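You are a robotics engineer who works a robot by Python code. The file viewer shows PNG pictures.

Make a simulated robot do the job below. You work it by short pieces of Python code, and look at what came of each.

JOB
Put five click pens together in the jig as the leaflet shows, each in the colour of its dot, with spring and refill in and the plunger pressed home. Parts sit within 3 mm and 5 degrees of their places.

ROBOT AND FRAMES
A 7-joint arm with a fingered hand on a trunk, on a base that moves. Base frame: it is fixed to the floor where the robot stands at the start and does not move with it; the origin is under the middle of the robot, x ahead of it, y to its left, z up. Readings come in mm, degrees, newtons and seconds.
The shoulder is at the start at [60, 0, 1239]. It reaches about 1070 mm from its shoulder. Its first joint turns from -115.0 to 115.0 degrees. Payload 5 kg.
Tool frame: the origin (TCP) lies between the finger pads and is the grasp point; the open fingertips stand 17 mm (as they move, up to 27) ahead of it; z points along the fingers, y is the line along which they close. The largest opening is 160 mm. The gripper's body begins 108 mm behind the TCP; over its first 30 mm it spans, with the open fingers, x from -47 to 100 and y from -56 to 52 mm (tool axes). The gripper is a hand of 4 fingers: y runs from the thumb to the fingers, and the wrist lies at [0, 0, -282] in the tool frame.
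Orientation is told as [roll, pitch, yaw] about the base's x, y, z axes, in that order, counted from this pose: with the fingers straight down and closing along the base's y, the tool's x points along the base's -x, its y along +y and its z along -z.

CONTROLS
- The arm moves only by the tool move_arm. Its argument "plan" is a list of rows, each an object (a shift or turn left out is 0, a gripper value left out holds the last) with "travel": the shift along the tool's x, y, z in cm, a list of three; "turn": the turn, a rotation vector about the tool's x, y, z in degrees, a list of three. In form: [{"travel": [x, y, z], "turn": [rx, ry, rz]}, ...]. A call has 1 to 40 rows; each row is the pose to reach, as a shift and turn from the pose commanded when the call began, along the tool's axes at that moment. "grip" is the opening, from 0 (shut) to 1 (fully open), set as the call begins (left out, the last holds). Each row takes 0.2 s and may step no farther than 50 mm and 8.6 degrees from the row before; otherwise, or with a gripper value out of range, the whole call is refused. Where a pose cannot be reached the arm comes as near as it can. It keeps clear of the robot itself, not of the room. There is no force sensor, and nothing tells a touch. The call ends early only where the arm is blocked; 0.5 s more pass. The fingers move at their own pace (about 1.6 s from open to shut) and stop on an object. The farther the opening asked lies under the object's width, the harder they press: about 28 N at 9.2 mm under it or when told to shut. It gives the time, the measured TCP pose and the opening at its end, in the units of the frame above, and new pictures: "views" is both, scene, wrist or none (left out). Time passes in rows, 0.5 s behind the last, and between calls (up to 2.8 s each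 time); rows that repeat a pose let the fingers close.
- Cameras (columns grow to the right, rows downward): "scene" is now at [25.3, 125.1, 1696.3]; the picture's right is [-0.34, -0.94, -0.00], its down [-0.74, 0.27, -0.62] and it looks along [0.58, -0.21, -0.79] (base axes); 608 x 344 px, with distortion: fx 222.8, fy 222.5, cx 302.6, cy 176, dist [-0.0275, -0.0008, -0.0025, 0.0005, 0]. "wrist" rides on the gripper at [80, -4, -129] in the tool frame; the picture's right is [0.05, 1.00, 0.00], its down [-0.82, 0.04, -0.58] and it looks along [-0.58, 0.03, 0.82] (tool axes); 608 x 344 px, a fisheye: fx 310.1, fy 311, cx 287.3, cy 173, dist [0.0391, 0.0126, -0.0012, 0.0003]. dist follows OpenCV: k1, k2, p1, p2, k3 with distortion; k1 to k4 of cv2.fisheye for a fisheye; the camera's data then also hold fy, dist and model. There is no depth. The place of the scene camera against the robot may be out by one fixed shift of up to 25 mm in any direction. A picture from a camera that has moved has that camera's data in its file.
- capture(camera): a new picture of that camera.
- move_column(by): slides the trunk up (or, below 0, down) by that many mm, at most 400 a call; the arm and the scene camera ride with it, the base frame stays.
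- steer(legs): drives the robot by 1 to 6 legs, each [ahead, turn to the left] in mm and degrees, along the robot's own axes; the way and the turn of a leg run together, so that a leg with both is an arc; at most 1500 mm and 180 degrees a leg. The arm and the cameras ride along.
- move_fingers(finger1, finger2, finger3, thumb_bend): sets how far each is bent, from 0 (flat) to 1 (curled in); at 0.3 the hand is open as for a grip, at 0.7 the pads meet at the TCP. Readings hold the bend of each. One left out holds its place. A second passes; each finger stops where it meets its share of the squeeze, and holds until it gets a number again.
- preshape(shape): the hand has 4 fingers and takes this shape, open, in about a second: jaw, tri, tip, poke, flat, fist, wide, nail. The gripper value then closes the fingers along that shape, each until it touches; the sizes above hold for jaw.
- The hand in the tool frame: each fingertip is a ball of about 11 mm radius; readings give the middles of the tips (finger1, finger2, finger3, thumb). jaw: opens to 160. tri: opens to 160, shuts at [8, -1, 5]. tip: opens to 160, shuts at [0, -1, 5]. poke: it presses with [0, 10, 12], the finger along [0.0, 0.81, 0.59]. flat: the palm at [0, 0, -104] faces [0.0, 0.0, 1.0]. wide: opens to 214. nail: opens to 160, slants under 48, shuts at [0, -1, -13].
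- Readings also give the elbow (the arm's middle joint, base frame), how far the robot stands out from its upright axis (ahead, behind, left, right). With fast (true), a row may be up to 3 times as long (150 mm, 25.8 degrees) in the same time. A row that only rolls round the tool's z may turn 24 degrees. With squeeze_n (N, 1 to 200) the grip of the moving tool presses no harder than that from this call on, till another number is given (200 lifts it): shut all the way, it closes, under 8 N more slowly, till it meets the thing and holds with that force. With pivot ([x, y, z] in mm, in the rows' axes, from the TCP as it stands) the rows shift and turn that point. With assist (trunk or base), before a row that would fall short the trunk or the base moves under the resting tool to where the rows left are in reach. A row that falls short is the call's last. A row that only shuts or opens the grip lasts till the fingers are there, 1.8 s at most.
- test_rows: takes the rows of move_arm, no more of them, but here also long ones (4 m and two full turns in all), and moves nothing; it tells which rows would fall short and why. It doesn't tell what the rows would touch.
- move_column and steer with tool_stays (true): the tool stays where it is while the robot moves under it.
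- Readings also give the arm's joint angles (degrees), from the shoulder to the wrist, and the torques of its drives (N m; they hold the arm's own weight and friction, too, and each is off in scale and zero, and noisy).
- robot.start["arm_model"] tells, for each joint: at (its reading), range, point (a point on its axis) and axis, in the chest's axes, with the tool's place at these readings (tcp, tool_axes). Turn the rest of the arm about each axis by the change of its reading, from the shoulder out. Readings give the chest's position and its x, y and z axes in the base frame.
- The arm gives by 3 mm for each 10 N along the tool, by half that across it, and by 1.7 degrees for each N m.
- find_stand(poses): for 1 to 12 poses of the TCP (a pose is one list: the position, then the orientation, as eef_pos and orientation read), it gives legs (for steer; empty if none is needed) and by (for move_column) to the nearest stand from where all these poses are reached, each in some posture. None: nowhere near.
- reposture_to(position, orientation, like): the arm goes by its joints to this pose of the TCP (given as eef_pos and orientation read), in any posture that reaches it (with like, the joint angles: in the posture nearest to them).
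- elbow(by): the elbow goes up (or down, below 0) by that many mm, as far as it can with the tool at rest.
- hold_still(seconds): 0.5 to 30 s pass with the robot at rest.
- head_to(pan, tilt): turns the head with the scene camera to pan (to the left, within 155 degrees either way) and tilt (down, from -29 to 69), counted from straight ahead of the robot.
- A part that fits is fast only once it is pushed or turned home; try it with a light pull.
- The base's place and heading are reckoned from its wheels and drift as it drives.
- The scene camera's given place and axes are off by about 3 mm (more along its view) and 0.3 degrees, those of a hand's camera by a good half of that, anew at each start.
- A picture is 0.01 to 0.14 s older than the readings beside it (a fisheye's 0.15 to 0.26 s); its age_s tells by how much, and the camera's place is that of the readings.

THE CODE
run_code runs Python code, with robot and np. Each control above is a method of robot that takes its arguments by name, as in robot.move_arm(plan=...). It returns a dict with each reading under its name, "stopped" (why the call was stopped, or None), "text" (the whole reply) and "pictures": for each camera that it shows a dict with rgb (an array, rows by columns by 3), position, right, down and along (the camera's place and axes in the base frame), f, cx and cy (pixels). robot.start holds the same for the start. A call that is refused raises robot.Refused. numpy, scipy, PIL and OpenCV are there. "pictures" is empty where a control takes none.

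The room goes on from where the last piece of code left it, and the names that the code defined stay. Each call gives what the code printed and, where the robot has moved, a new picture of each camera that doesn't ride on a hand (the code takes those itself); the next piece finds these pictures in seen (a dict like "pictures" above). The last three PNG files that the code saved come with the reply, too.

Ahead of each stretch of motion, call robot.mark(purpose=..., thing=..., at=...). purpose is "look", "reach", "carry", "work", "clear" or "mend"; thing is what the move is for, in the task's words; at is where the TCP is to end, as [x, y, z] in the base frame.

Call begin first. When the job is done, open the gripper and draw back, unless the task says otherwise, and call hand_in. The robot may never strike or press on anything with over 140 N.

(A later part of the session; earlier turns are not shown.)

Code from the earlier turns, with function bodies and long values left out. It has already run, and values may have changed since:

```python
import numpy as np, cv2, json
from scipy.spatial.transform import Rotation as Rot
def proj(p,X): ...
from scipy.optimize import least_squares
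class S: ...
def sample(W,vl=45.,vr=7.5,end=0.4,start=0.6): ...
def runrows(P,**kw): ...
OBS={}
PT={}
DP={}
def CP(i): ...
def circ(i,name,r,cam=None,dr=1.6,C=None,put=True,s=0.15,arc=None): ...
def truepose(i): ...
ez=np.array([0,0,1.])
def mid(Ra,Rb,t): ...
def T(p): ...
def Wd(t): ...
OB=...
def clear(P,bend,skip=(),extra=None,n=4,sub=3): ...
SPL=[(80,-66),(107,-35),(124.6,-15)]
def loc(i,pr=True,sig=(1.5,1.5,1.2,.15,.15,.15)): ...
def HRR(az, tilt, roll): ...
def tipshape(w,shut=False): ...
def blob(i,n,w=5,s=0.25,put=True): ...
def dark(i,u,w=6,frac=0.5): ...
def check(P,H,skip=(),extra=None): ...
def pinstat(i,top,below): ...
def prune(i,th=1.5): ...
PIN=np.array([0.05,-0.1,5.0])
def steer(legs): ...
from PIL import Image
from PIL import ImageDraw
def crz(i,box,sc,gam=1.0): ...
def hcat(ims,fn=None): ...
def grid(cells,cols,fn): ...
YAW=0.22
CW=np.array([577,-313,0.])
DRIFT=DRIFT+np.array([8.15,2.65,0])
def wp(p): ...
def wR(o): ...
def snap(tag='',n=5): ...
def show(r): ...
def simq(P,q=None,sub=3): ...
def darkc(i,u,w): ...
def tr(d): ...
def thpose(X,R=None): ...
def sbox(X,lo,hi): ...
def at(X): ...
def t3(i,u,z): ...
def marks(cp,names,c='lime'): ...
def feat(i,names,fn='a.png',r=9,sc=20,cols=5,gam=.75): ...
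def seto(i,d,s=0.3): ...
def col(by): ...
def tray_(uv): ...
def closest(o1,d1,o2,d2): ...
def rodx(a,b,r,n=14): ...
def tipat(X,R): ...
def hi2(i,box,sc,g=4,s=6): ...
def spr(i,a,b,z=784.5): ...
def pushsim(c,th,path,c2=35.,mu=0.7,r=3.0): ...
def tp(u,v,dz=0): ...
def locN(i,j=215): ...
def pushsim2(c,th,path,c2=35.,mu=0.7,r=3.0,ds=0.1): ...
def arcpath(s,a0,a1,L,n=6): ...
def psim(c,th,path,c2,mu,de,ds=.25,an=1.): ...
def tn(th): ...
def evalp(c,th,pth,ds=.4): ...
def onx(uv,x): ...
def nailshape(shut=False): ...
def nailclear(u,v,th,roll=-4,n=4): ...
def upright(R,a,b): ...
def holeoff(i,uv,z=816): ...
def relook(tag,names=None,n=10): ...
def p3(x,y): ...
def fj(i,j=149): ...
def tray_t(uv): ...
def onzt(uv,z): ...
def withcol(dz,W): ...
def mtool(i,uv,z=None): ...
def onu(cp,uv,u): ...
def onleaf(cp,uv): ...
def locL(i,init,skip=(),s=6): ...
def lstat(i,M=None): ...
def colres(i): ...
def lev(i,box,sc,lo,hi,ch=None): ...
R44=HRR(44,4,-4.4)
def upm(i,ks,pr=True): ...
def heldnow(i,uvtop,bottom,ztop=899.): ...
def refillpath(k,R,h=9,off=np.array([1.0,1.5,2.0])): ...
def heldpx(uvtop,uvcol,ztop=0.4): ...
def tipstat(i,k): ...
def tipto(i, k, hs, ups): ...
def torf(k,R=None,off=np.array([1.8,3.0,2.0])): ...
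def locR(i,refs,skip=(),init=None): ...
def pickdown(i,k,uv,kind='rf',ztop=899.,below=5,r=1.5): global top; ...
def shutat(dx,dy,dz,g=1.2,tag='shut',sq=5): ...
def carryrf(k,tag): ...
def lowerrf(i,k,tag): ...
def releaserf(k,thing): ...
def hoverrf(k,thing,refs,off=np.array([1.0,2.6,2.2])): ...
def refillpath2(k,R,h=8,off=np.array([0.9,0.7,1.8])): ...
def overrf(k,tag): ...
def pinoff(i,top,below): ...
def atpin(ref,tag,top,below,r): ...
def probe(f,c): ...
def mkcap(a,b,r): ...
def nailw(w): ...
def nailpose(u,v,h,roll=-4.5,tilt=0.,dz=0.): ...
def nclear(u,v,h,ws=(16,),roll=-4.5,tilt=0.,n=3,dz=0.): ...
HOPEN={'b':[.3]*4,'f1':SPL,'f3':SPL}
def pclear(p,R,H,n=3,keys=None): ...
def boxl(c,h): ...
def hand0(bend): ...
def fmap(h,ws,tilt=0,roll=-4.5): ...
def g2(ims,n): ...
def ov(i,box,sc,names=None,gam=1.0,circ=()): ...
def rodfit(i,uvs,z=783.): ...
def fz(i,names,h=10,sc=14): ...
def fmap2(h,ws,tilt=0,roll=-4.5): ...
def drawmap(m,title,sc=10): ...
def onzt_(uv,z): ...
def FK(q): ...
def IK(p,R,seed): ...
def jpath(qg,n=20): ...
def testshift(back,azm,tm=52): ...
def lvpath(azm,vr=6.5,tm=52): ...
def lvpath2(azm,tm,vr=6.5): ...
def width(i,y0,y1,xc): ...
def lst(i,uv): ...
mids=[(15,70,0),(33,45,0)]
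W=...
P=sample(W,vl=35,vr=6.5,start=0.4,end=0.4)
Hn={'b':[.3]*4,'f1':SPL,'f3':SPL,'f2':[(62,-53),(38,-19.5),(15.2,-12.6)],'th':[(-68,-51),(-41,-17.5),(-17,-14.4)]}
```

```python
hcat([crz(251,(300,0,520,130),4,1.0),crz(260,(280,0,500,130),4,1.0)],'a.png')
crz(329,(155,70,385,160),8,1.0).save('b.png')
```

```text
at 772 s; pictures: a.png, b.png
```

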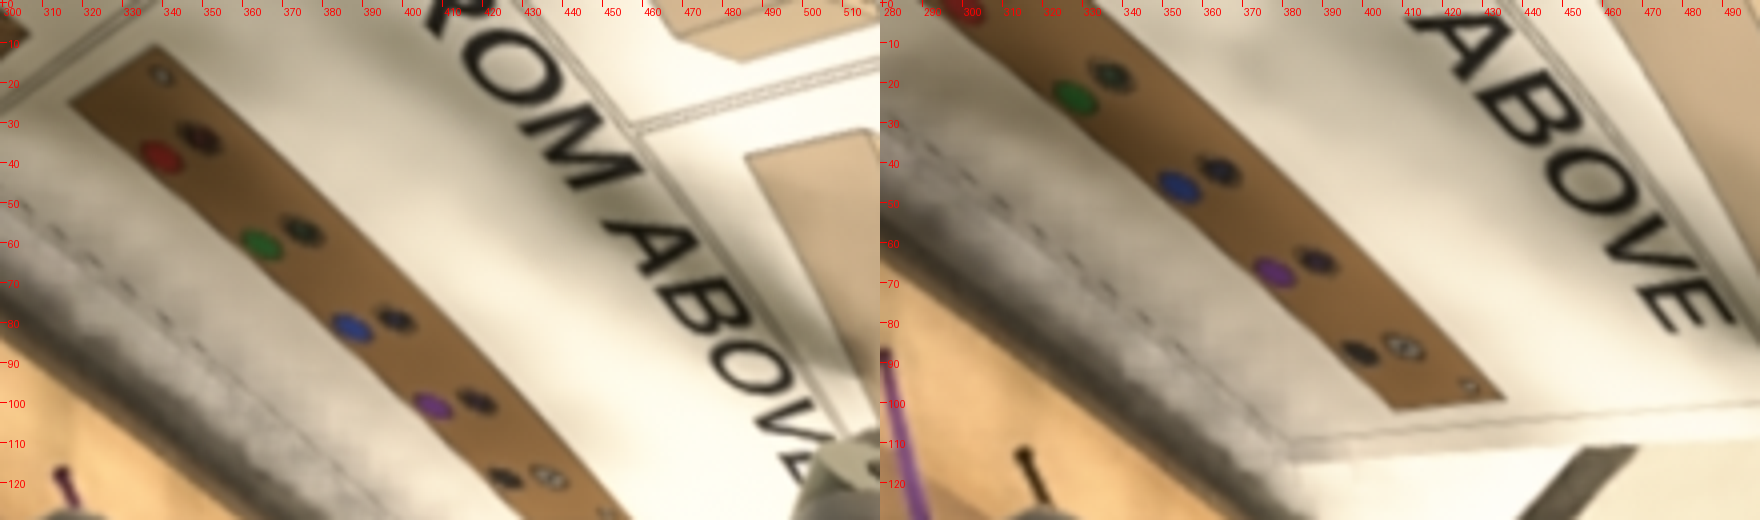

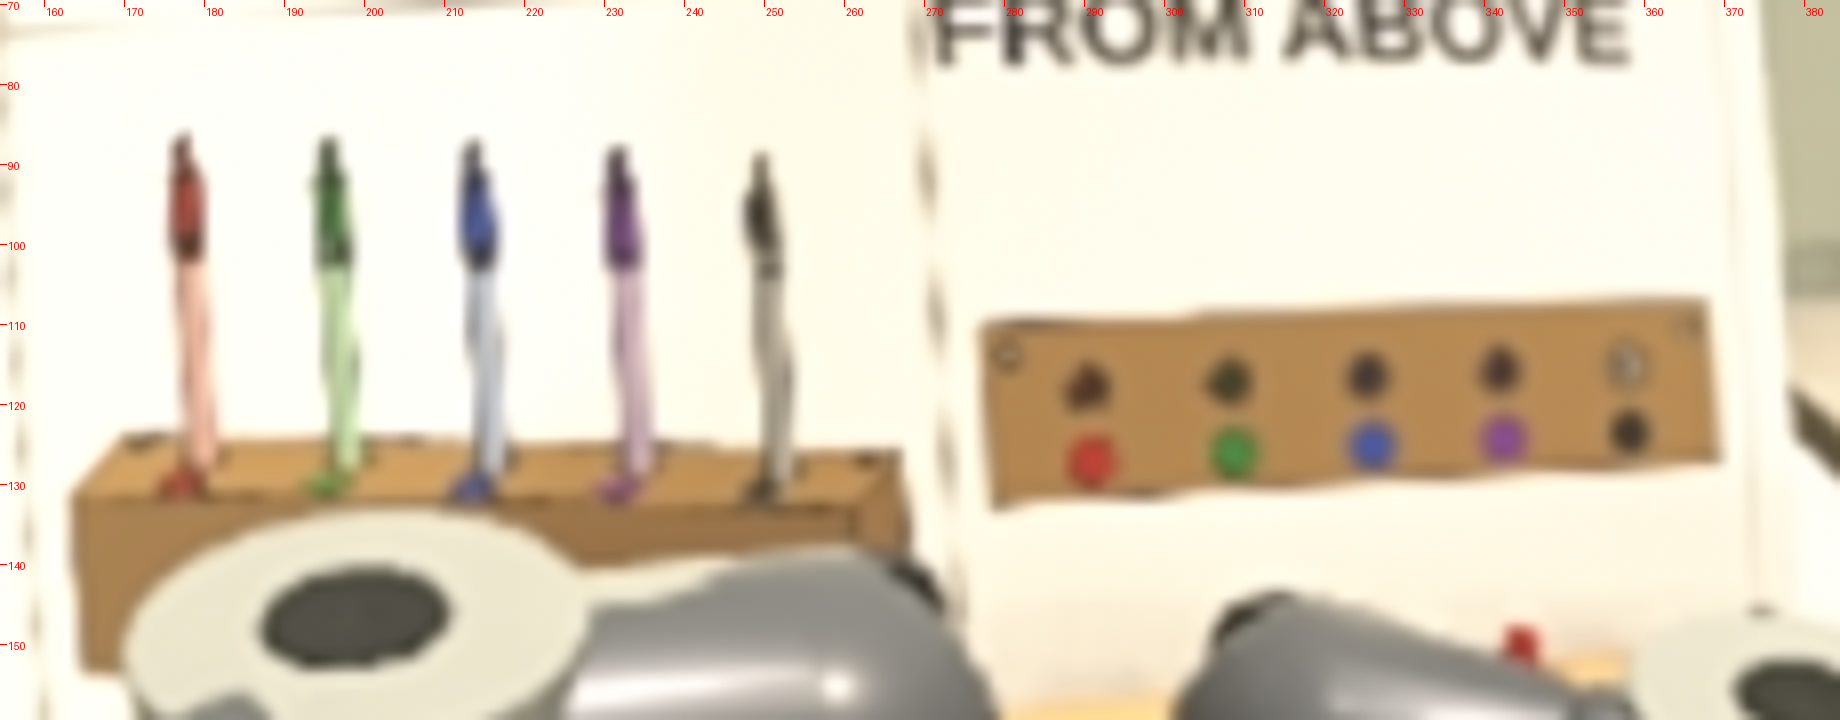

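```python
S.last=robot.preshape(shape='tip');print(S.last['fingertips'])
steer([[130,0]]);S.last=robot.hold_still(seconds=0.5);snap('over rack for plungers',15)
crz(S.i,(0,0,608,344),3,0.9).save('a.png')
print(YAW)
```

```text
[[30.5, 125.0, -14.9], [0.3, 88.5, 6.8], [-30.9, 125.4, -15.4], [-0.4, -88.8, 6.6]]
t 775.1 stop None T [ 695.3 -361.9  978.7] w 158.7 q [16.5, 52.7, 22.4, 94.8, -44.0, 38.4, 63.4] chest 1341.3
   err [-6.1  2.7 -6.3] [ 0.16 -0.14  0.61]
None [  71.6 -266.6    2.6]
pic 331 over rack for plungers
0.22
at 776 s; pictures: scene, a.png
```

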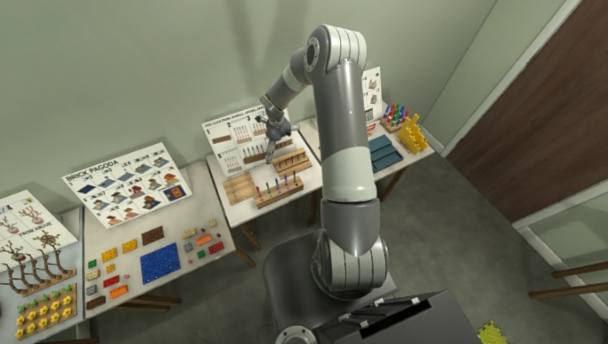

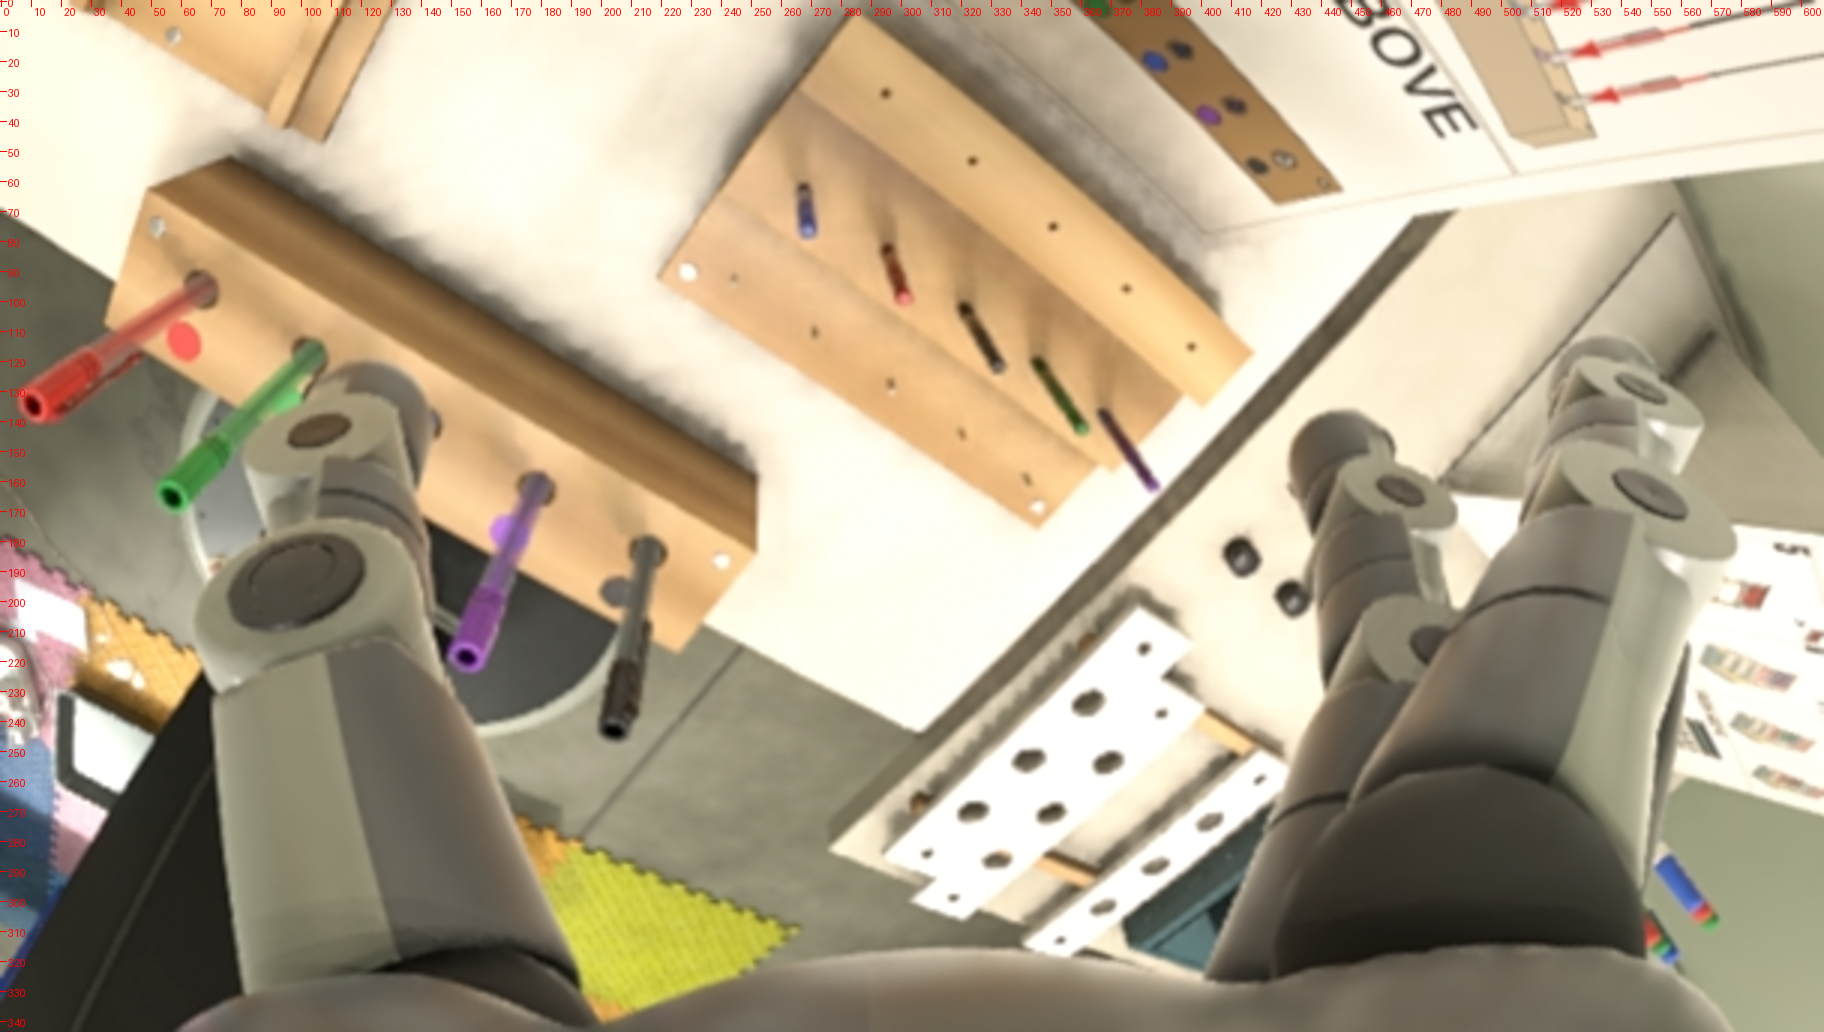

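```python
print([n for n in PT]);print(DP.get(325),DP.get(329),DRIFT,CW)
i=331;DP[i]=np.zeros(6)
ov(i,(0,0,608,344),3,[n for n in PT if n[:2] in('pl','rs','js','h0','h1','h2','h3','h4','m0','m1','m2','m3','m4') or (n[:2]=='rf' and n[-1]=='b')]).save('a.png')
```

```text
['bclip', 'bcol', 'bend', 'btip', 'd0', 'd1', 'd2', 'd3', 'gclip', 'gcol', 'gend', 'gtip', 'h0', 'h1', 'h2', 'h3', 'jigBL', 'jscrewL', 'kclip', 'kcol', 'kend', 'ktip', 'leafBL', 'pclip', 'pcol', 'pend', 'pl0b', 'pl0t', 'pl1b', 'pl1t', 'pl2b', 'pl2t', 'pl3b', 'pl3t', 'pl4b', 'pl4t', 'post0', 'post1', 'post2', 'post3', 'ptip', 'rackBL', 'rclip', 'rcol', 'rend', 'rf0b', 'rf0t', 'rf1b', 'rf1t', 'rf2b', 'rf2t', 'rf3b', 'rf4b', 'rscrewL', 'rtip', 'trayBL', 'trayBR', 'trayFR', 'jigFL', 'trayFL', 'H0', 'H1', 'H2', 'H3', 'H4', 'rf3t', 'rf4t', 'h4', 'd4', 'jscrewR', 'tscrewF', 'tscrewB', 'rscrewR', 'rackFL', 'rackFR', 'm1', 'm2', 'm3', 'm4', 'm0', 'jigBRb', 's1B', 's2B', 's3B', 's1F', 's2F', 's3F', 'holec1', 'holec2', 'holec3', 'holeb2', 'holeb3', 'holef3', 'tealFL', 'railFend', 'railBend', 'holeb1', 'holef1', 'p3c', 'p3b', 'p3f', 'p3sF', 'p3sB', 'screwN', 'p2sB', 'p2b', 'p1b', 'p1c', 'p2c', 'p1f', 'p2f', 'Lh2', 'Lh3', 'Lh4', 'Ld2', 'Lscr', 'Ljc', 'Ljl', 'Lr0', 'Lr1', 'Lr2', 'Lr3', 'Lf1', 'Lf2', 'Lf3', 'Lf4', 'Lf5', 'Lf6', 'Lf7', 'Lf8', 'Ls0', 'Ls1', 'Ls2', 'Lm0', 'Lclip', 'Lcol', 'Lcb', 'Lck', 'bltop', 'bltip']
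[ 0.65 -0.73 -0.18  0.08  0.16 -0.04] None [7.35 5.25 0.  ] [ 577. -313.    0.]
at 776 s; pictures: a.png
```

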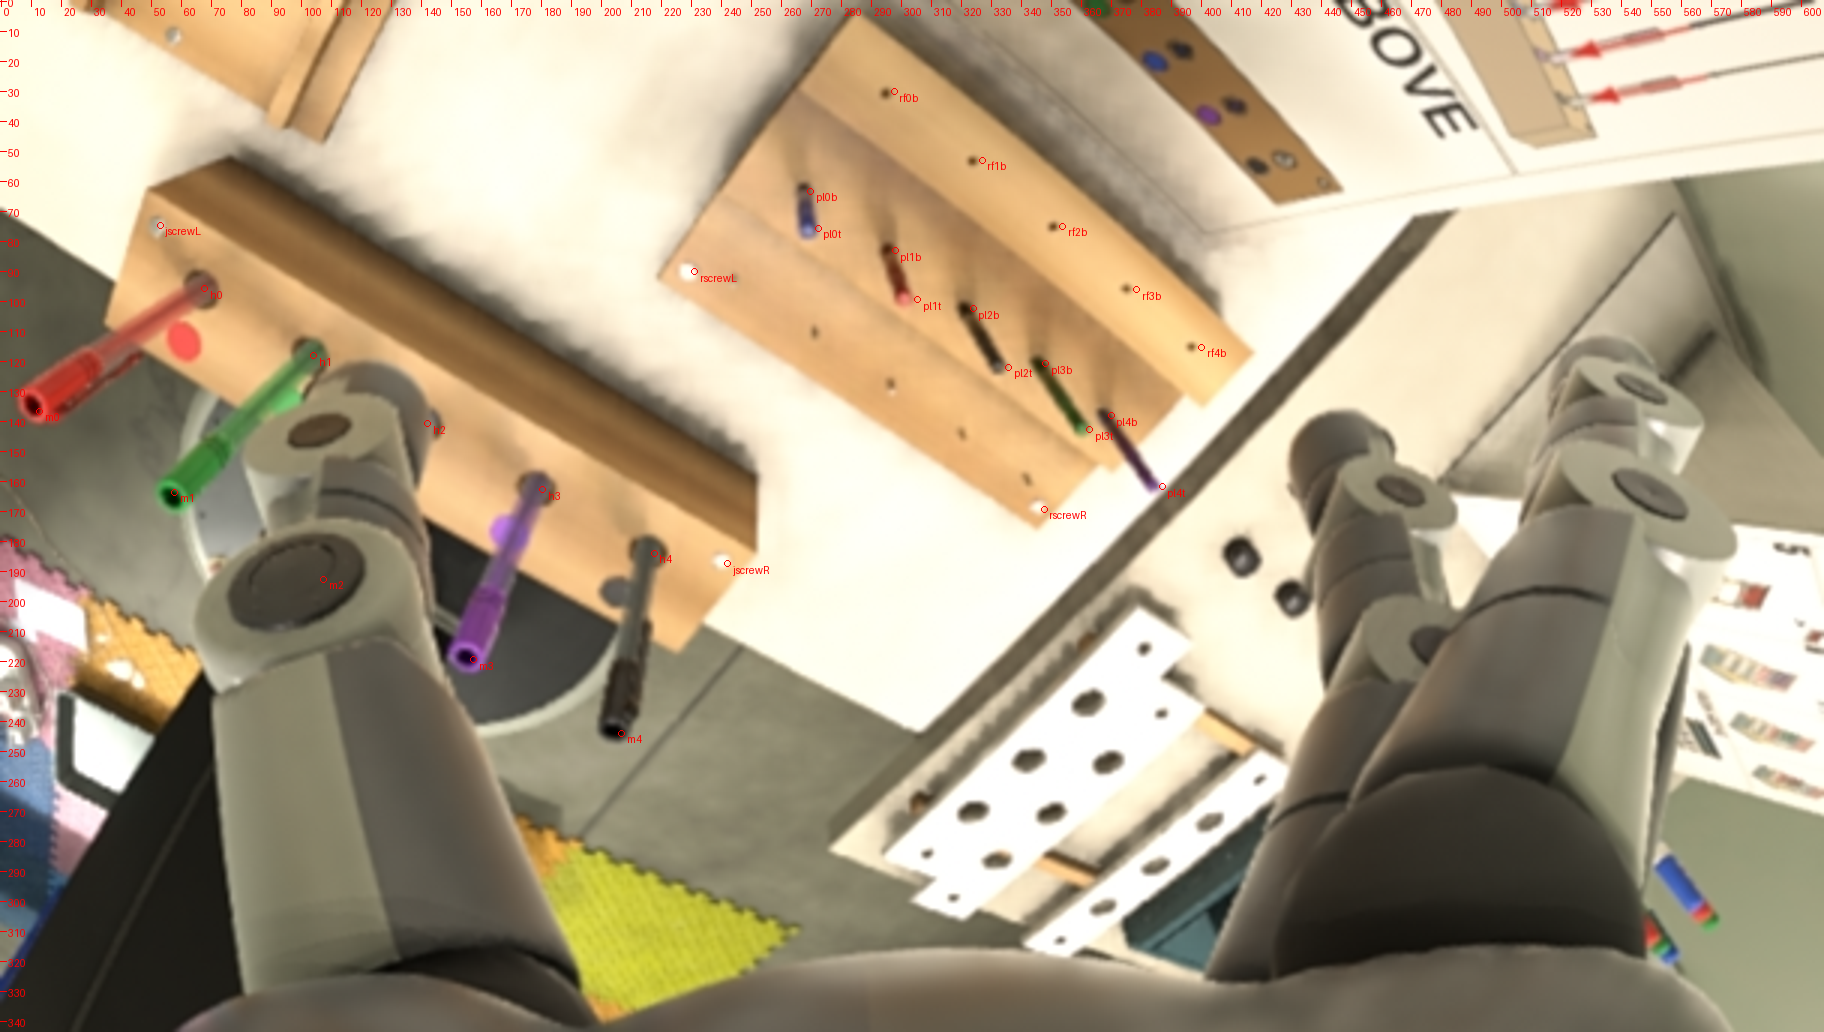

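```python
i=331
for k in [k for k in OBS if k[0]==i]: del OBS[k]
for n in ['rf%db'%k for k in range(5)]:
    u=proj(CP(i),PT[n])[0]+[-3,0];uu,r=dark(i,u,w=3.);OBS[(i,n)]=(uu[0],uu[1],0.25)
seto(i,{'rscrewL':[-2.2,0],'rscrewR':[-2,-.5],'jscrewL':[-1,0],'jscrewR':[-2,-.7]})
loc(i,sig=(4,4,3,.3,.3,.3))
for n in ('rscrewL','rscrewR','jscrewL','jscrewR'): blob(i,n)
loc(i,sig=(4,4,3,.3,.3,.3))
feat(i,['rf%db'%k for k in range(5)]+['pl%dt'%k for k in range(5)]+['pl%db'%k for k in range(5)]+['rscrewL','rscrewR','jscrewL','jscrewR','m0','m1','m3','m4','d0'],'a.png',r=8,sc=16,cols=5)
```

```text
loc 331 [ 1.66 -0.87  2.63 -0.11 -0.22  0.09] sd [0.63 0.45 0.37] res {'rf0b': [-0.1, -0.1], 'rf1b': [0.1, -0.0], 'rf2b': [0.0, -0.1], 'rf3b': [0.2, 0.2], 'rf4b': [0.1, -0.2], 'rscrewL': [0.0, 0.1], 'rscrewR': [-0.7, 0.0], 'jscrewL': [0.2, 0.1], 'jscrewR': [-0.2, 0.0]}
loc 331 [ 1.82 -1.64  2.84  0.21 -0.22 -0.1 ] sd [0.69 0.56 0.38] res {'rf0b': [-0.3, 0.0], 'rf1b': [0.0, 0.1], 'rf2b': [0.0, -0.1], 'rf3b': [0.3, 0.2], 'rf4b': [0.4, -0.2], 'rscrewL': [0.2, 0.3], 'rscrewR': [-2.7, -6.3], 'jscrewL': [0.1, -0.2], 'jscrewR': [-0.1, 0.4]}
at 776 s; pictures: a.png
```

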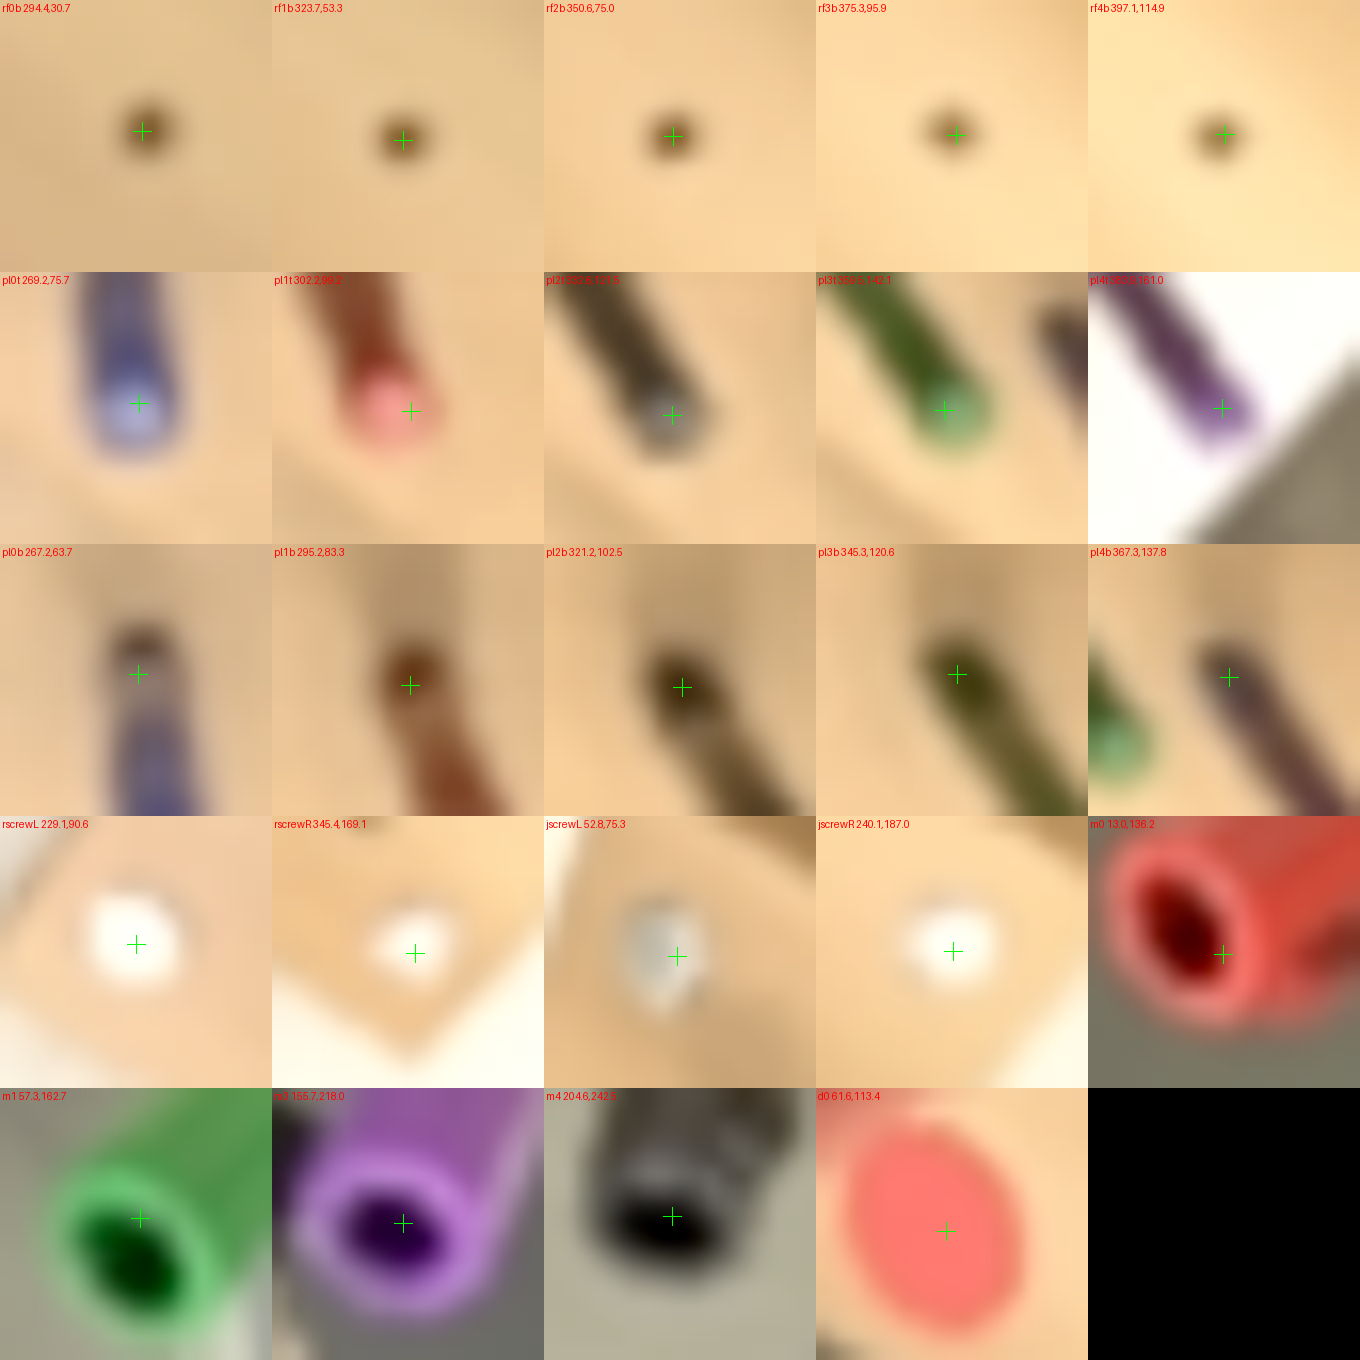

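```python
i=331
OBS[(i,'rscrewR')]=(345.3,168.7,0.3);OBS[(i,'jscrewL')]=(52.3,75.0,0.3);OBS[(i,'d0')]=(61.0,113.4,0.3)
loc(i,sig=(4,4,3,.3,.3,.3))
tpp,tR=truepose(i);off=tpp-S.p;S.off=off;print('off',off.round(1),np.degrees(Rot.from_matrix(tR@S.R.T).as_rotvec()).round(2))
print('S.R vs R44',np.degrees(Rot.from_matrix(S.R@R44.T).as_rotvec()).round(2))
for j in (251,260,267,275,285):
    a,b=truepose(j);print(j,(a-S.pics[j]['cmd'][0]).round(1),np.degrees(Rot.from_matrix(b@R44.T).as_rotvec()).round(2))
upm(i,[0,1,3,4])
ph=PT['pl0t']-5*ez-R44@PIN+18*ez-off
P=sample([(ph*.85+S.p*.15+ez*20,S.R),(ph,S.R)],vl=18,start=0.5,end=0.35)
check(P,HOPEN);clear(P,tipshape(14))
```

```text
loc 331 [ 1.77 -0.53  2.83 -0.18 -0.2   0.04] sd [0.59 0.43 0.34] res {'rf0b': [-0.1, -0.0], 'rf1b': [0.1, 0.0], 'rf2b': [-0.0, -0.1], 'rf3b': [0.1, 0.2], 'rf4b': [0.1, -0.3], 'rscrewL': [0.1, -0.0], 'rscrewR': [-0.3, -0.0], 'jscrewL': [-0.0, 0.1], 'jscrewR': [-0.2, 0.2], 'd0': [0.2, -0.1]}
off [-4.8  3.8 -2.6] [-0.1  -0.23  0.66]
S.R vs R44 [-0.   0.  -0.1]
251 [1.8 2.9 2.6] [-0.26  0.21  0.37]
260 [-0.7  1.   2.6] [-0.14  0.09  0.18]
267 [0.5 1.6 1.3] [0.09 0.15 0.31]
275 [0.1 1.8 1. ] [-0.11  0.12  0.3 ]
285 [0.1 2.7 0.4] [0.2  0.14 0.54]
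mouth 0 [ 566.7 -192.1  927.8] -> [ 567.  -189.6  927.8]
mouth 1 [ 567.9 -237.   927.8] -> [ 565.4 -237.   927.8]
mouth 3 [ 568.  -328.8  927.8] -> [ 567.  -328.   927.8]
mouth 4 [ 567.9 -374.8  927.8] -> [ 566.8 -374.4  927.8]
q range [ 12.  54.  17.  89. -46.  30.  64.] [ 16.  65.  22.  94. -44.  38.  70.] max step [0.8 1.9 0.8 1.  0.3 1.3 1.1]
8 rows; nearest: [(36.8, 'leaflet', 'f1tip', 7), (41.2, 'pl2', 'f2tip', 7), (48.0, 'pl3', 'f3tip', 7), (50.1, 'rack3', 'f2tip', 7)]
every row is in reach
8 rows; nearest: [(9.4, 'pl0', 'thtip', 7), (14.7, 'pl1', 'f2tip', 7), (36.8, 'leaflet', 'f1tip', 7), (41.7, 'pl2', 'f2mid', 7)]
at 776 s; pictures: scene
```

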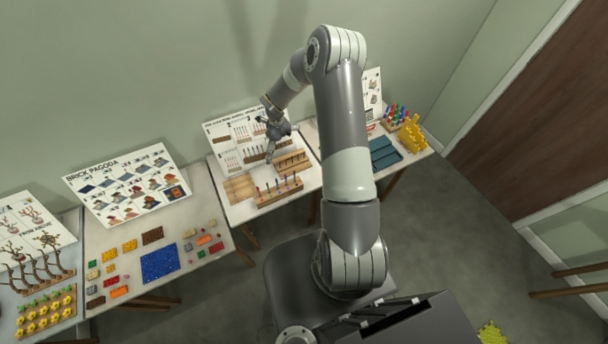

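```python
P=sample([(ph*.85+S.p*.15+ez*20,S.R),(ph,S.R)],vl=13,start=0.5,end=0.35);print(len(P))
runrows(P,grip=14/160,squeeze_n=30);S.last=robot.hold_still(seconds=0.8);snap('hover pl0',15);i=S.i
print(S.last['gripper_width'],S.last['fingertips'])
DP[i]=DP[331].copy()
ov(i,(0,0,608,344),3,['rf%db'%k for k in range(5)]+['pl%dt'%k for k in range(5)]+['pl%db'%k for k in range(5)]+['rscrewL','rscrewR','jscrewR']).save('a.png')
```

```text
10
t 778.0 stop None T [ 699.1 -351.7  872. ] w 28.5 q [11.2, 64.6, 16.7, 89.0, -44.3, 29.9, 68.9] chest 1341.3
   err [-4.8  2.8 -6.2] [ 0.16 -0.14  0.61]
pic 332 hover pl0
12.9 [[30.1, 121.7, -12.2], [-0.3, 12.4, 5.0], [-30.1, 119.0, -10.3], [-0.1, -18.9, 2.9]]
at 779 s; pictures: scene, a.png
```

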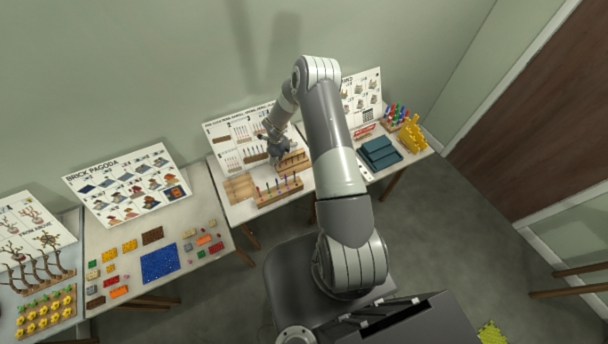

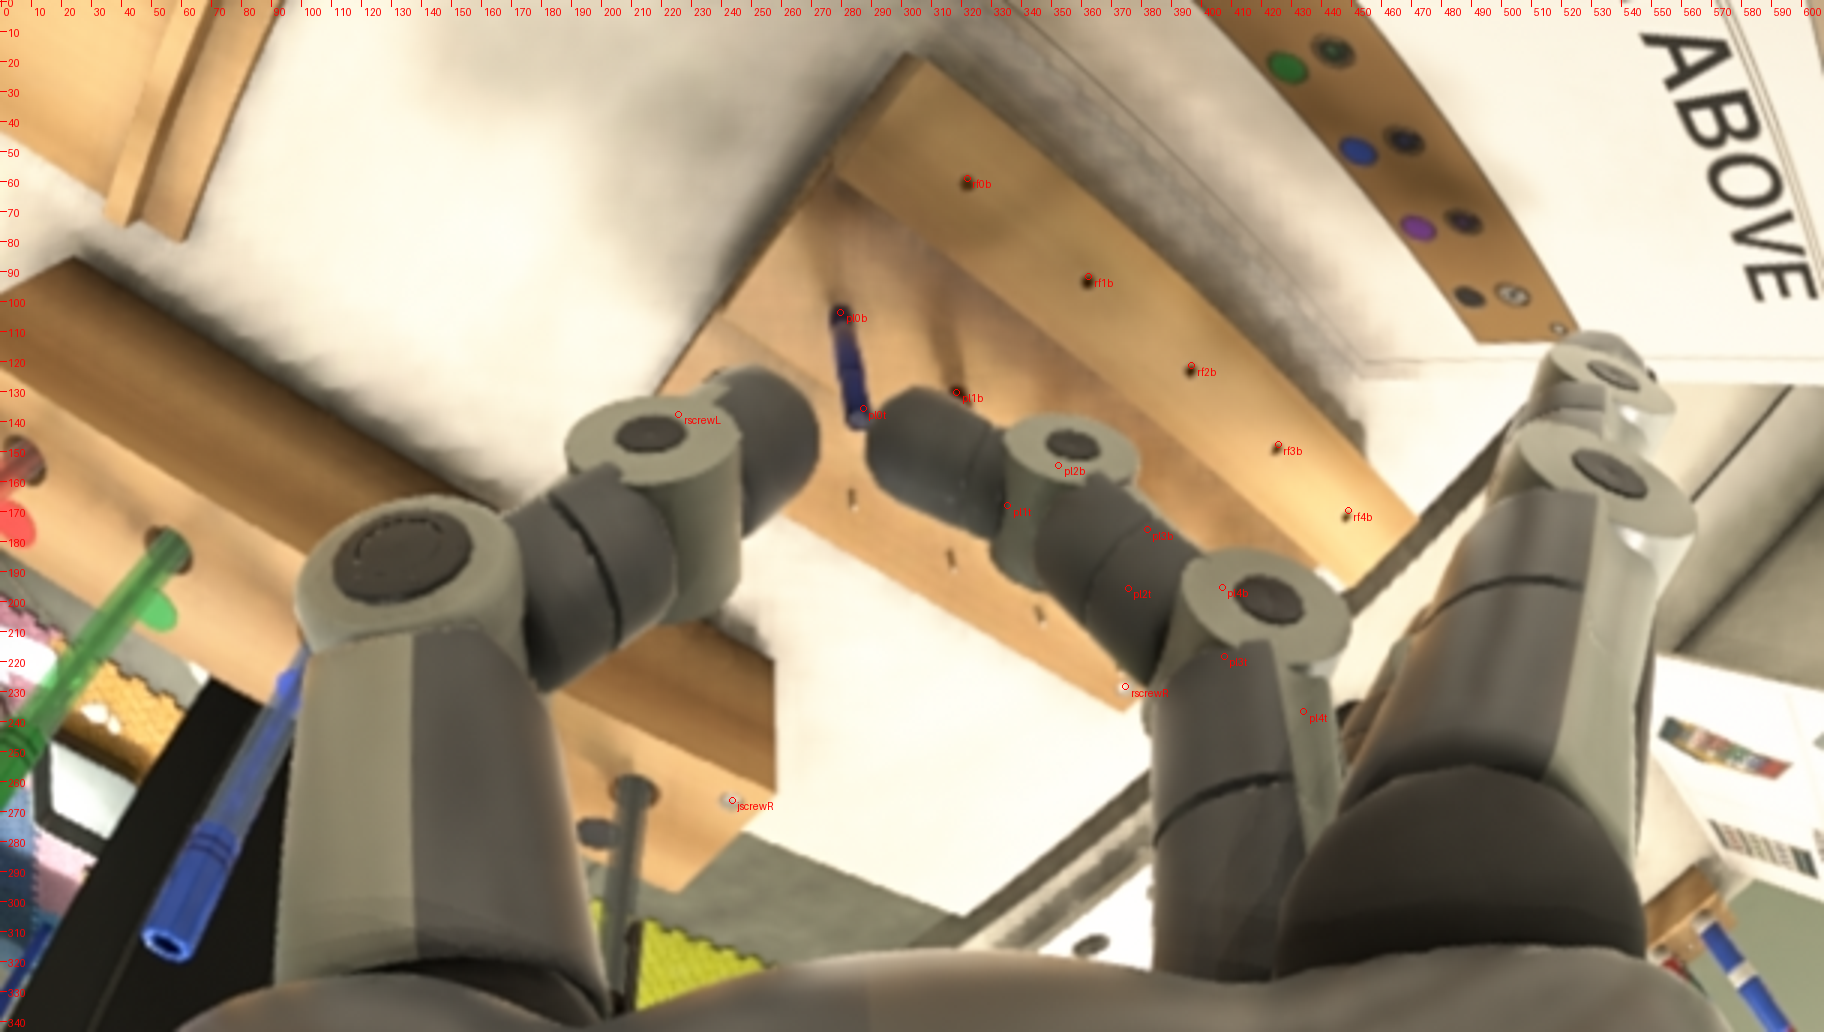

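```python
S.last=robot.hold_still(seconds=0.5);snap('hover pl0 b',20);i=S.i
print(S.last['gripper_width'],S.last['fingertips'])
def locP(i,init,extra={},pr=True):
    DP[i]=np.array(init,float)
    for k in [k for k in OBS if k[0]==i]: del OBS[k]
    for it in range(2):
        for n in ['rf%db'%k for k in range(5)]:
            u=proj(CP(i),PT[n])[0]
            if not(8<u[0]<600 and 8<u[1]<336) or hidden(u): continue
            uu,r=dark(i,u,w=4. if it==0 else 3.2)
            if 1.0<r<2.6: OBS[(i,n)]=(uu[0],uu[1],0.25)
        for n in ('jscrewR','rscrewL','rscrewR','jscrewL'):
            u=proj(CP(i),PT[n])[0]
            if 8<u[0]<600 and 8<u[1]<336 and not hidden(u): blob(i,n,w=4,s=0.4)
        loc(i,False,sig=(2.5,2.5,2,.15,.15,.15));prune(i,1.5)
    loc(i,pr,sig=(2.5,2.5,2,.15,.15,.15))
HP=np.array([(90,344),(95,200),(110,170),(168,166),(190,135),(235,118),(270,122),(283,145),(275,168),(252,178),(248,206),(192,232),(208,320),(385,325),(380,232),(330,190),(300,165),(293,145),(305,124),(340,130),(390,138),(415,175),(450,190),(460,235),(490,180),(505,115),(560,110),(585,180),(552,230),(552,312),(580,344)],np.float32)
def hidden(u): return cv2.pointPolygonTest(HP,(float(u[0]),float(u[1])),True)>-4
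locP(i,DP[331])
feat(i,['rf%db'%k for k in range(5)]+['pl0t','pl0b','jscrewR','m2','d1'],'a.png',r=9,sc=16,cols=5)
crz(i,(255,90,325,170),14,0.6).save('b.png')
```

```text
pic 333 hover pl0 b
14.3 [[30.1, 121.7, -12.2], [0.6, 17.2, 6.8], [-30.1, 119.0, -10.3], [-0.2, -19.7, 4.5]]
loc 333 [2.87 0.55 3.85 0.04 0.09 0.18] sd [0.19 0.2  0.45] res {'rf0b': [0.0, 0.1], 'rf1b': [0.1, 0.1], 'rf2b': [-0.1, -0.1], 'rf3b': [-0.0, 0.1], 'rf4b': [0.1, -0.4], 'jscrewR': [-0.2, 0.3]}
at 779 s; pictures: scene, a.png, b.png
```

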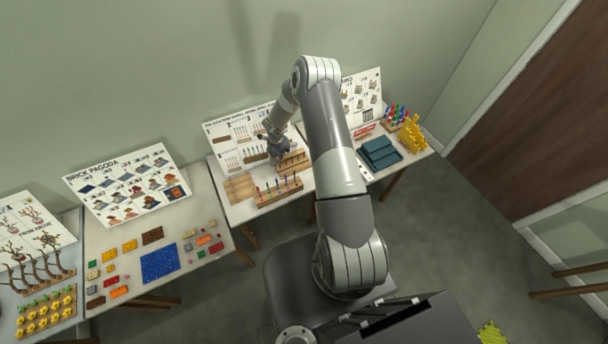

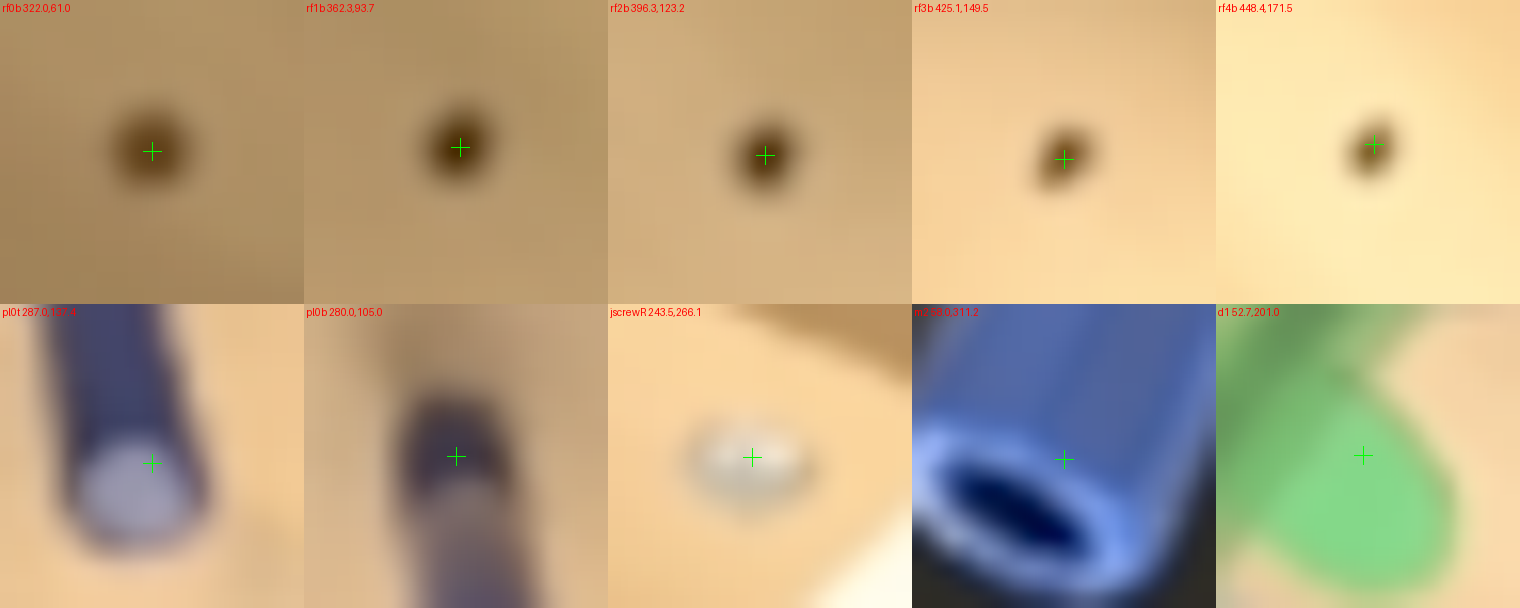

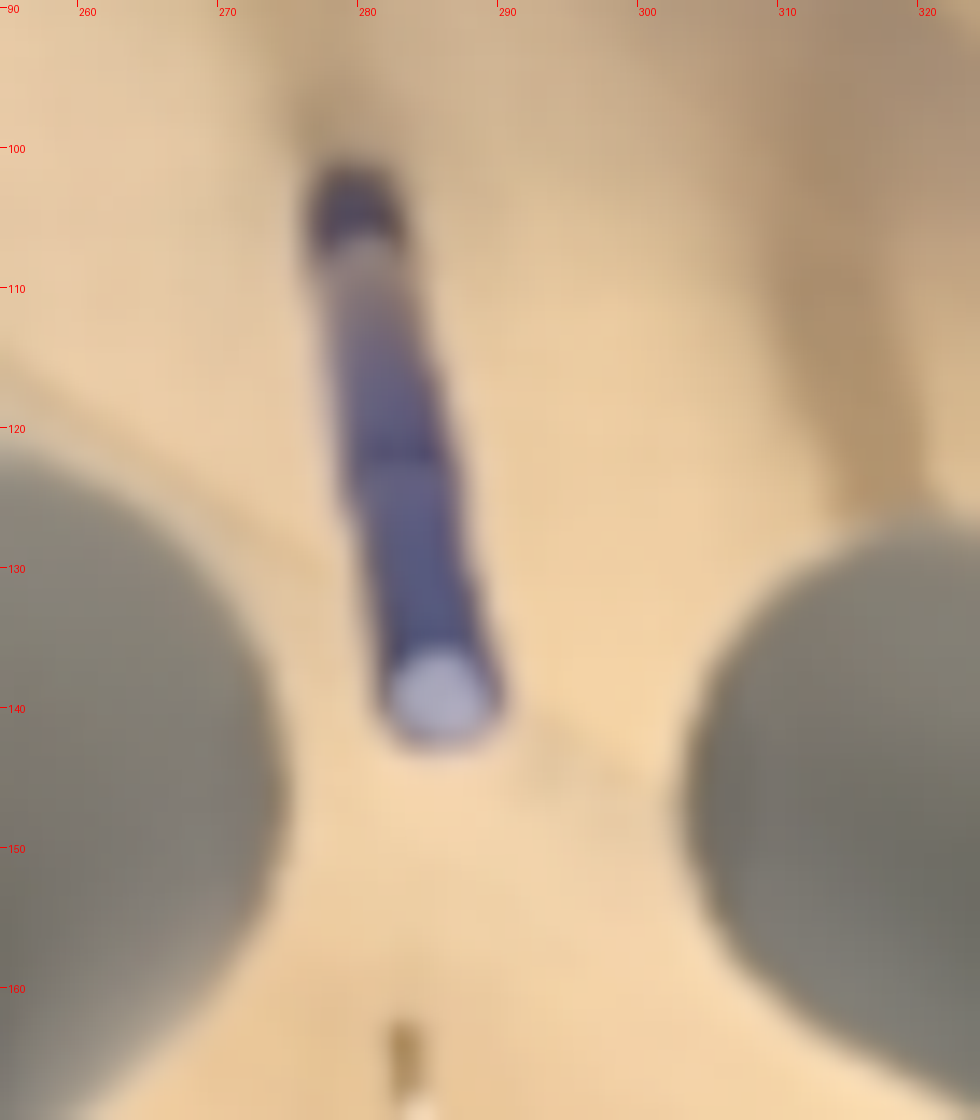

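```python
i=333
try:
    C_,rr,kk=circ(i,'d1',7.3,dr=2.2,put=False);print(T(C_)-T(PT['d1']),rr,kk)
except Exception as e: print(e)
cells=[]
for j in (251,260,267,275,285,331,333):
    for k in range(5):
        u=proj(CP(j),PT['pl%dt'%k])[0]
        x,y=int(round(u[0])),int(round(u[1]));r=7
        if not(r<x<608-r-1 and r<y<344-r-1): cells.append(Image.new('RGB',(15*14,15*14)));continue
        a=S.pics[j]['rgb'][y-r:y+r+1,x-r:x+r+1].astype(float)
        im=Image.fromarray((255*(a/255)**.7).astype(np.uint8)).resize((15*14,)*2,Image.BICUBIC);d=ImageDraw.Draw(im)
        cx,cy=(u[0]-x+r+.5)*14,(u[1]-y+r+.5)*14;d.line([(cx-9,cy),(cx+9,cy)],fill='lime');d.line([(cx,cy-9),(cx,cy+9)],fill='lime');d.text((2,2),f'{j} {k}',fill=(255,0,0));cells.append(im)
grid(cells,5,'a.png')
```

```text
[-2.67  1.89  0.  ] 7.88 28
at 779 s; pictures: a.png
```

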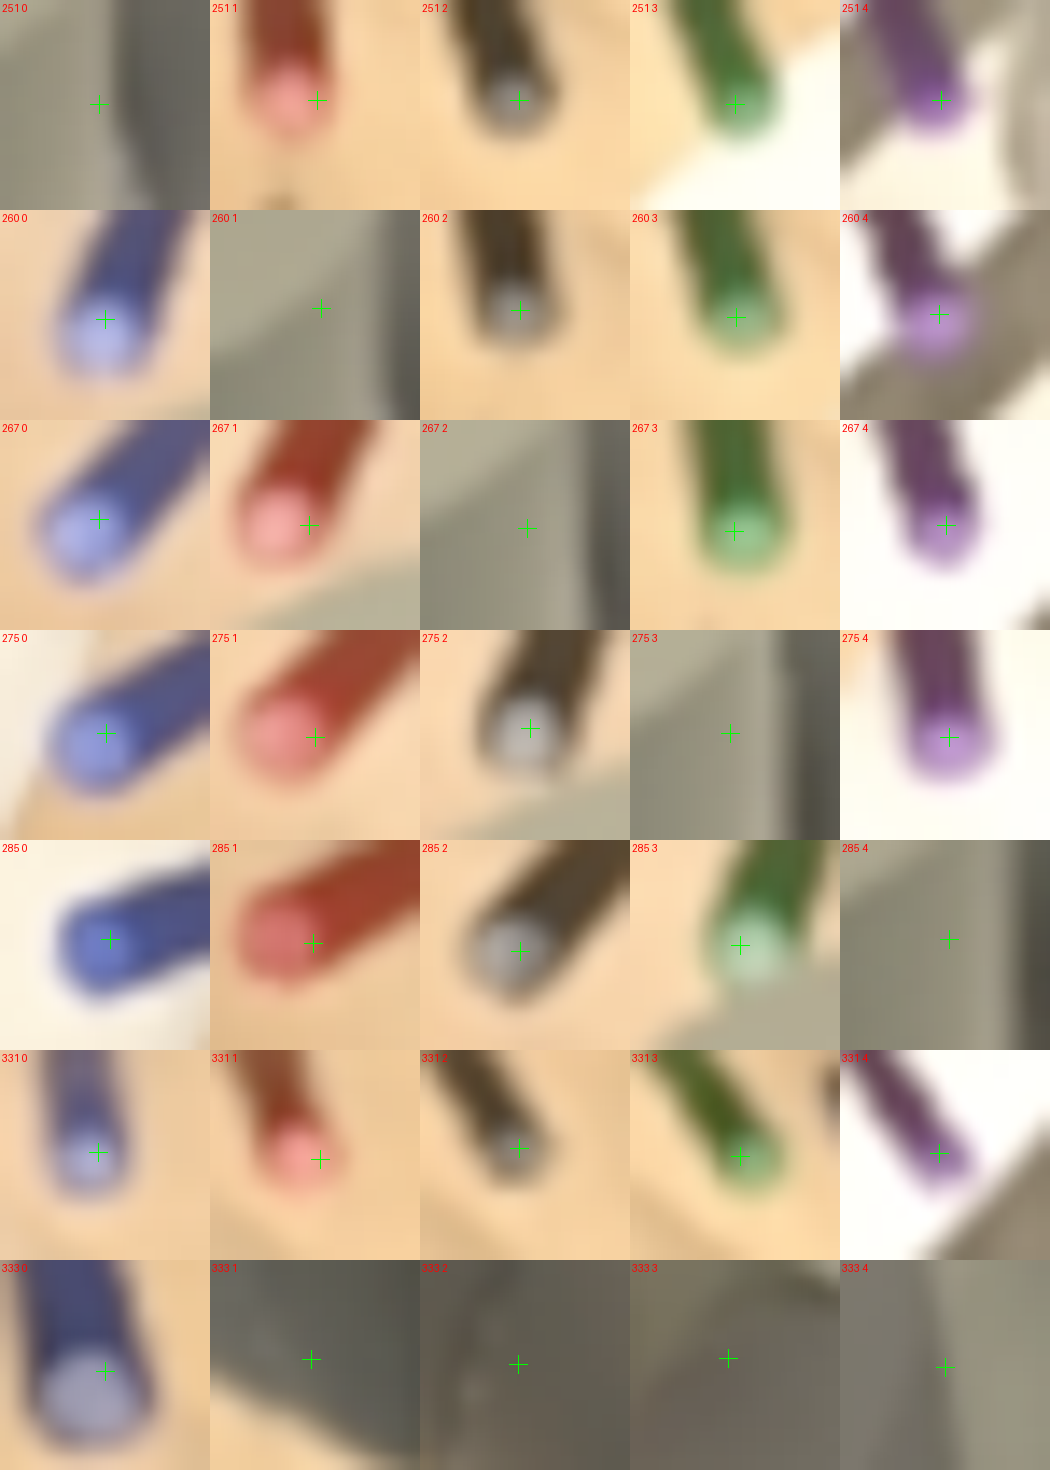

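```python
rd={251:{1:(-1.86,-.07),2:(-.43,0),3:(.43,-.07),4:(-.43,.2)},260:{0:(-.2,1.14),2:(-.14,.2),3:(.36,.14),4:(-.2,.6)},267:{0:(-.8,1.14),1:(-1.93,.07),3:(.7,.07),4:(-.2,.3)},275:{0:(-.57,1),1:(-2.1,.14),2:(-.3,.43),4:(.07,.3)},285:{0:(-.7,.64),1:(-2.36,-.2),2:(-.57,.2),3:(.8,.36)},331:{0:(-.36,.64),1:(-1.5,-.14),2:(-.2,.3),3:(.64,.3),4:(0,.36)},333:{0:(-1.07,1.9)}}
UU={(j,k):proj(CP(j),PT['pl%dt'%k])[0]+np.array(o) for j in rd for k,o in rd[j].items()}
def rs_(x): return np.concatenate([proj(CP(j),Wd([x[2*k],x[2*k+1],x[10]]))[0]-u for (j,k),u in UU.items()])
x0=np.r_[np.concatenate([T(PT['pl%dt'%k])[:2] for k in range(5)]),857.7]
so=least_squares(rs_,x0);print(so.x.round(2),np.abs(so.fun).max(),so.fun.std(),np.sqrt(np.diag(np.linalg.inv(so.jac.T@so.jac)))[-1]*.25)
print({k:v for k,v in zip(UU,so.fun.reshape(-1,2).round(1).tolist()) if k[1]==0})
for k in range(5):
    PT['pl%dt'%k]=Wd([so.x[2*k],so.x[2*k+1],so.x[10]])
for (j,k),u in UU.items(): OBS[(j,'pl%dt'%k)]=(u[0],u[1],0.3)
loc(333,sig=(2.5,2.5,2,.15,.15,.15));pinstat(333,PT['pl0t'],5)
pt,Rt=truepose(333);print('top in tool',(Rt.T@(PT['pl0t']-pt)).round(2),'bottom',(Rt.T@(PT['pl0b']-pt)).round(2))
# widths of the plunger
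a=S.pics[333]['rgb'].astype(float)[:,:,0]
for y in (112,116,120,124,128,132,135):
    row=a[y,270:298];bg=(row[:3].mean()+row[-5:-2].mean())/2;lo=row.min();w=np.clip((bg-row)/(bg-lo),0,1);print(y,w.sum().round(2),(270+(w*np.arange(28)).sum()/w.sum()).round(2))
for z in (801,815,830,845,857.7):
    X=PT['pl0b']+(PT['pl0t']-PT['pl0b'])*(z-801.3)/56.4;print(z,proj(CP(333),X)[0].round(1),(310/np.linalg.norm(X-CP(333)['position'])).round(3))
```

```text
[ 698.97 -350.76  698.98 -385.39  699.38 -422.52  699.55 -458.85  699.02 -494.76  857.9 ] 0.604130569174032 0.19425576264463199 0.14054033359549656
{(260, 0): [-0.4, -0.1], (267, 0): [0.2, -0.0], (275, 0): [-0.0, 0.1], (285, 0): [0.1, 0.5], (331, 0): [-0.2, 0.2], (333, 0): [0.3, -0.6]}
loc 333 [ 3.02  0.56  3.54 -0.05  0.16  0.15] sd [0.16 0.17 0.4 ] res {'rf0b': [-0.1, 0.1], 'rf1b': [0.0, 0.2], 'rf2b': [-0.1, -0.0], 'rf3b': [0.0, 0.2], 'rf4b': [0.2, -0.4], 'jscrewR': [-0.3, 0.4], 'pl0t': [0.1, -0.3]}
pinch above wanted 18.1 needed shift tool [-1.72 -1.1  -0.2 ]
top in tool [-2.57 -2.17 17.78] bottom [-6.28 -6.64 74.12]
112 7.9 281.05
116 8.18 281.75
120 8.67 282.49
124 9.05 283.07
128 8.21 283.23
132 8.8 283.45
135 9.09 283.0
801 [279.9 105. ] 1.386
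815 [281.1 111.8] 1.473
830 [282.6 120.2] 1.578
845 [284.3 129.8] 1.697
857.7 [286.  139.1] 1.812
at 779 s; pictures: none, as the robot has not moved
```

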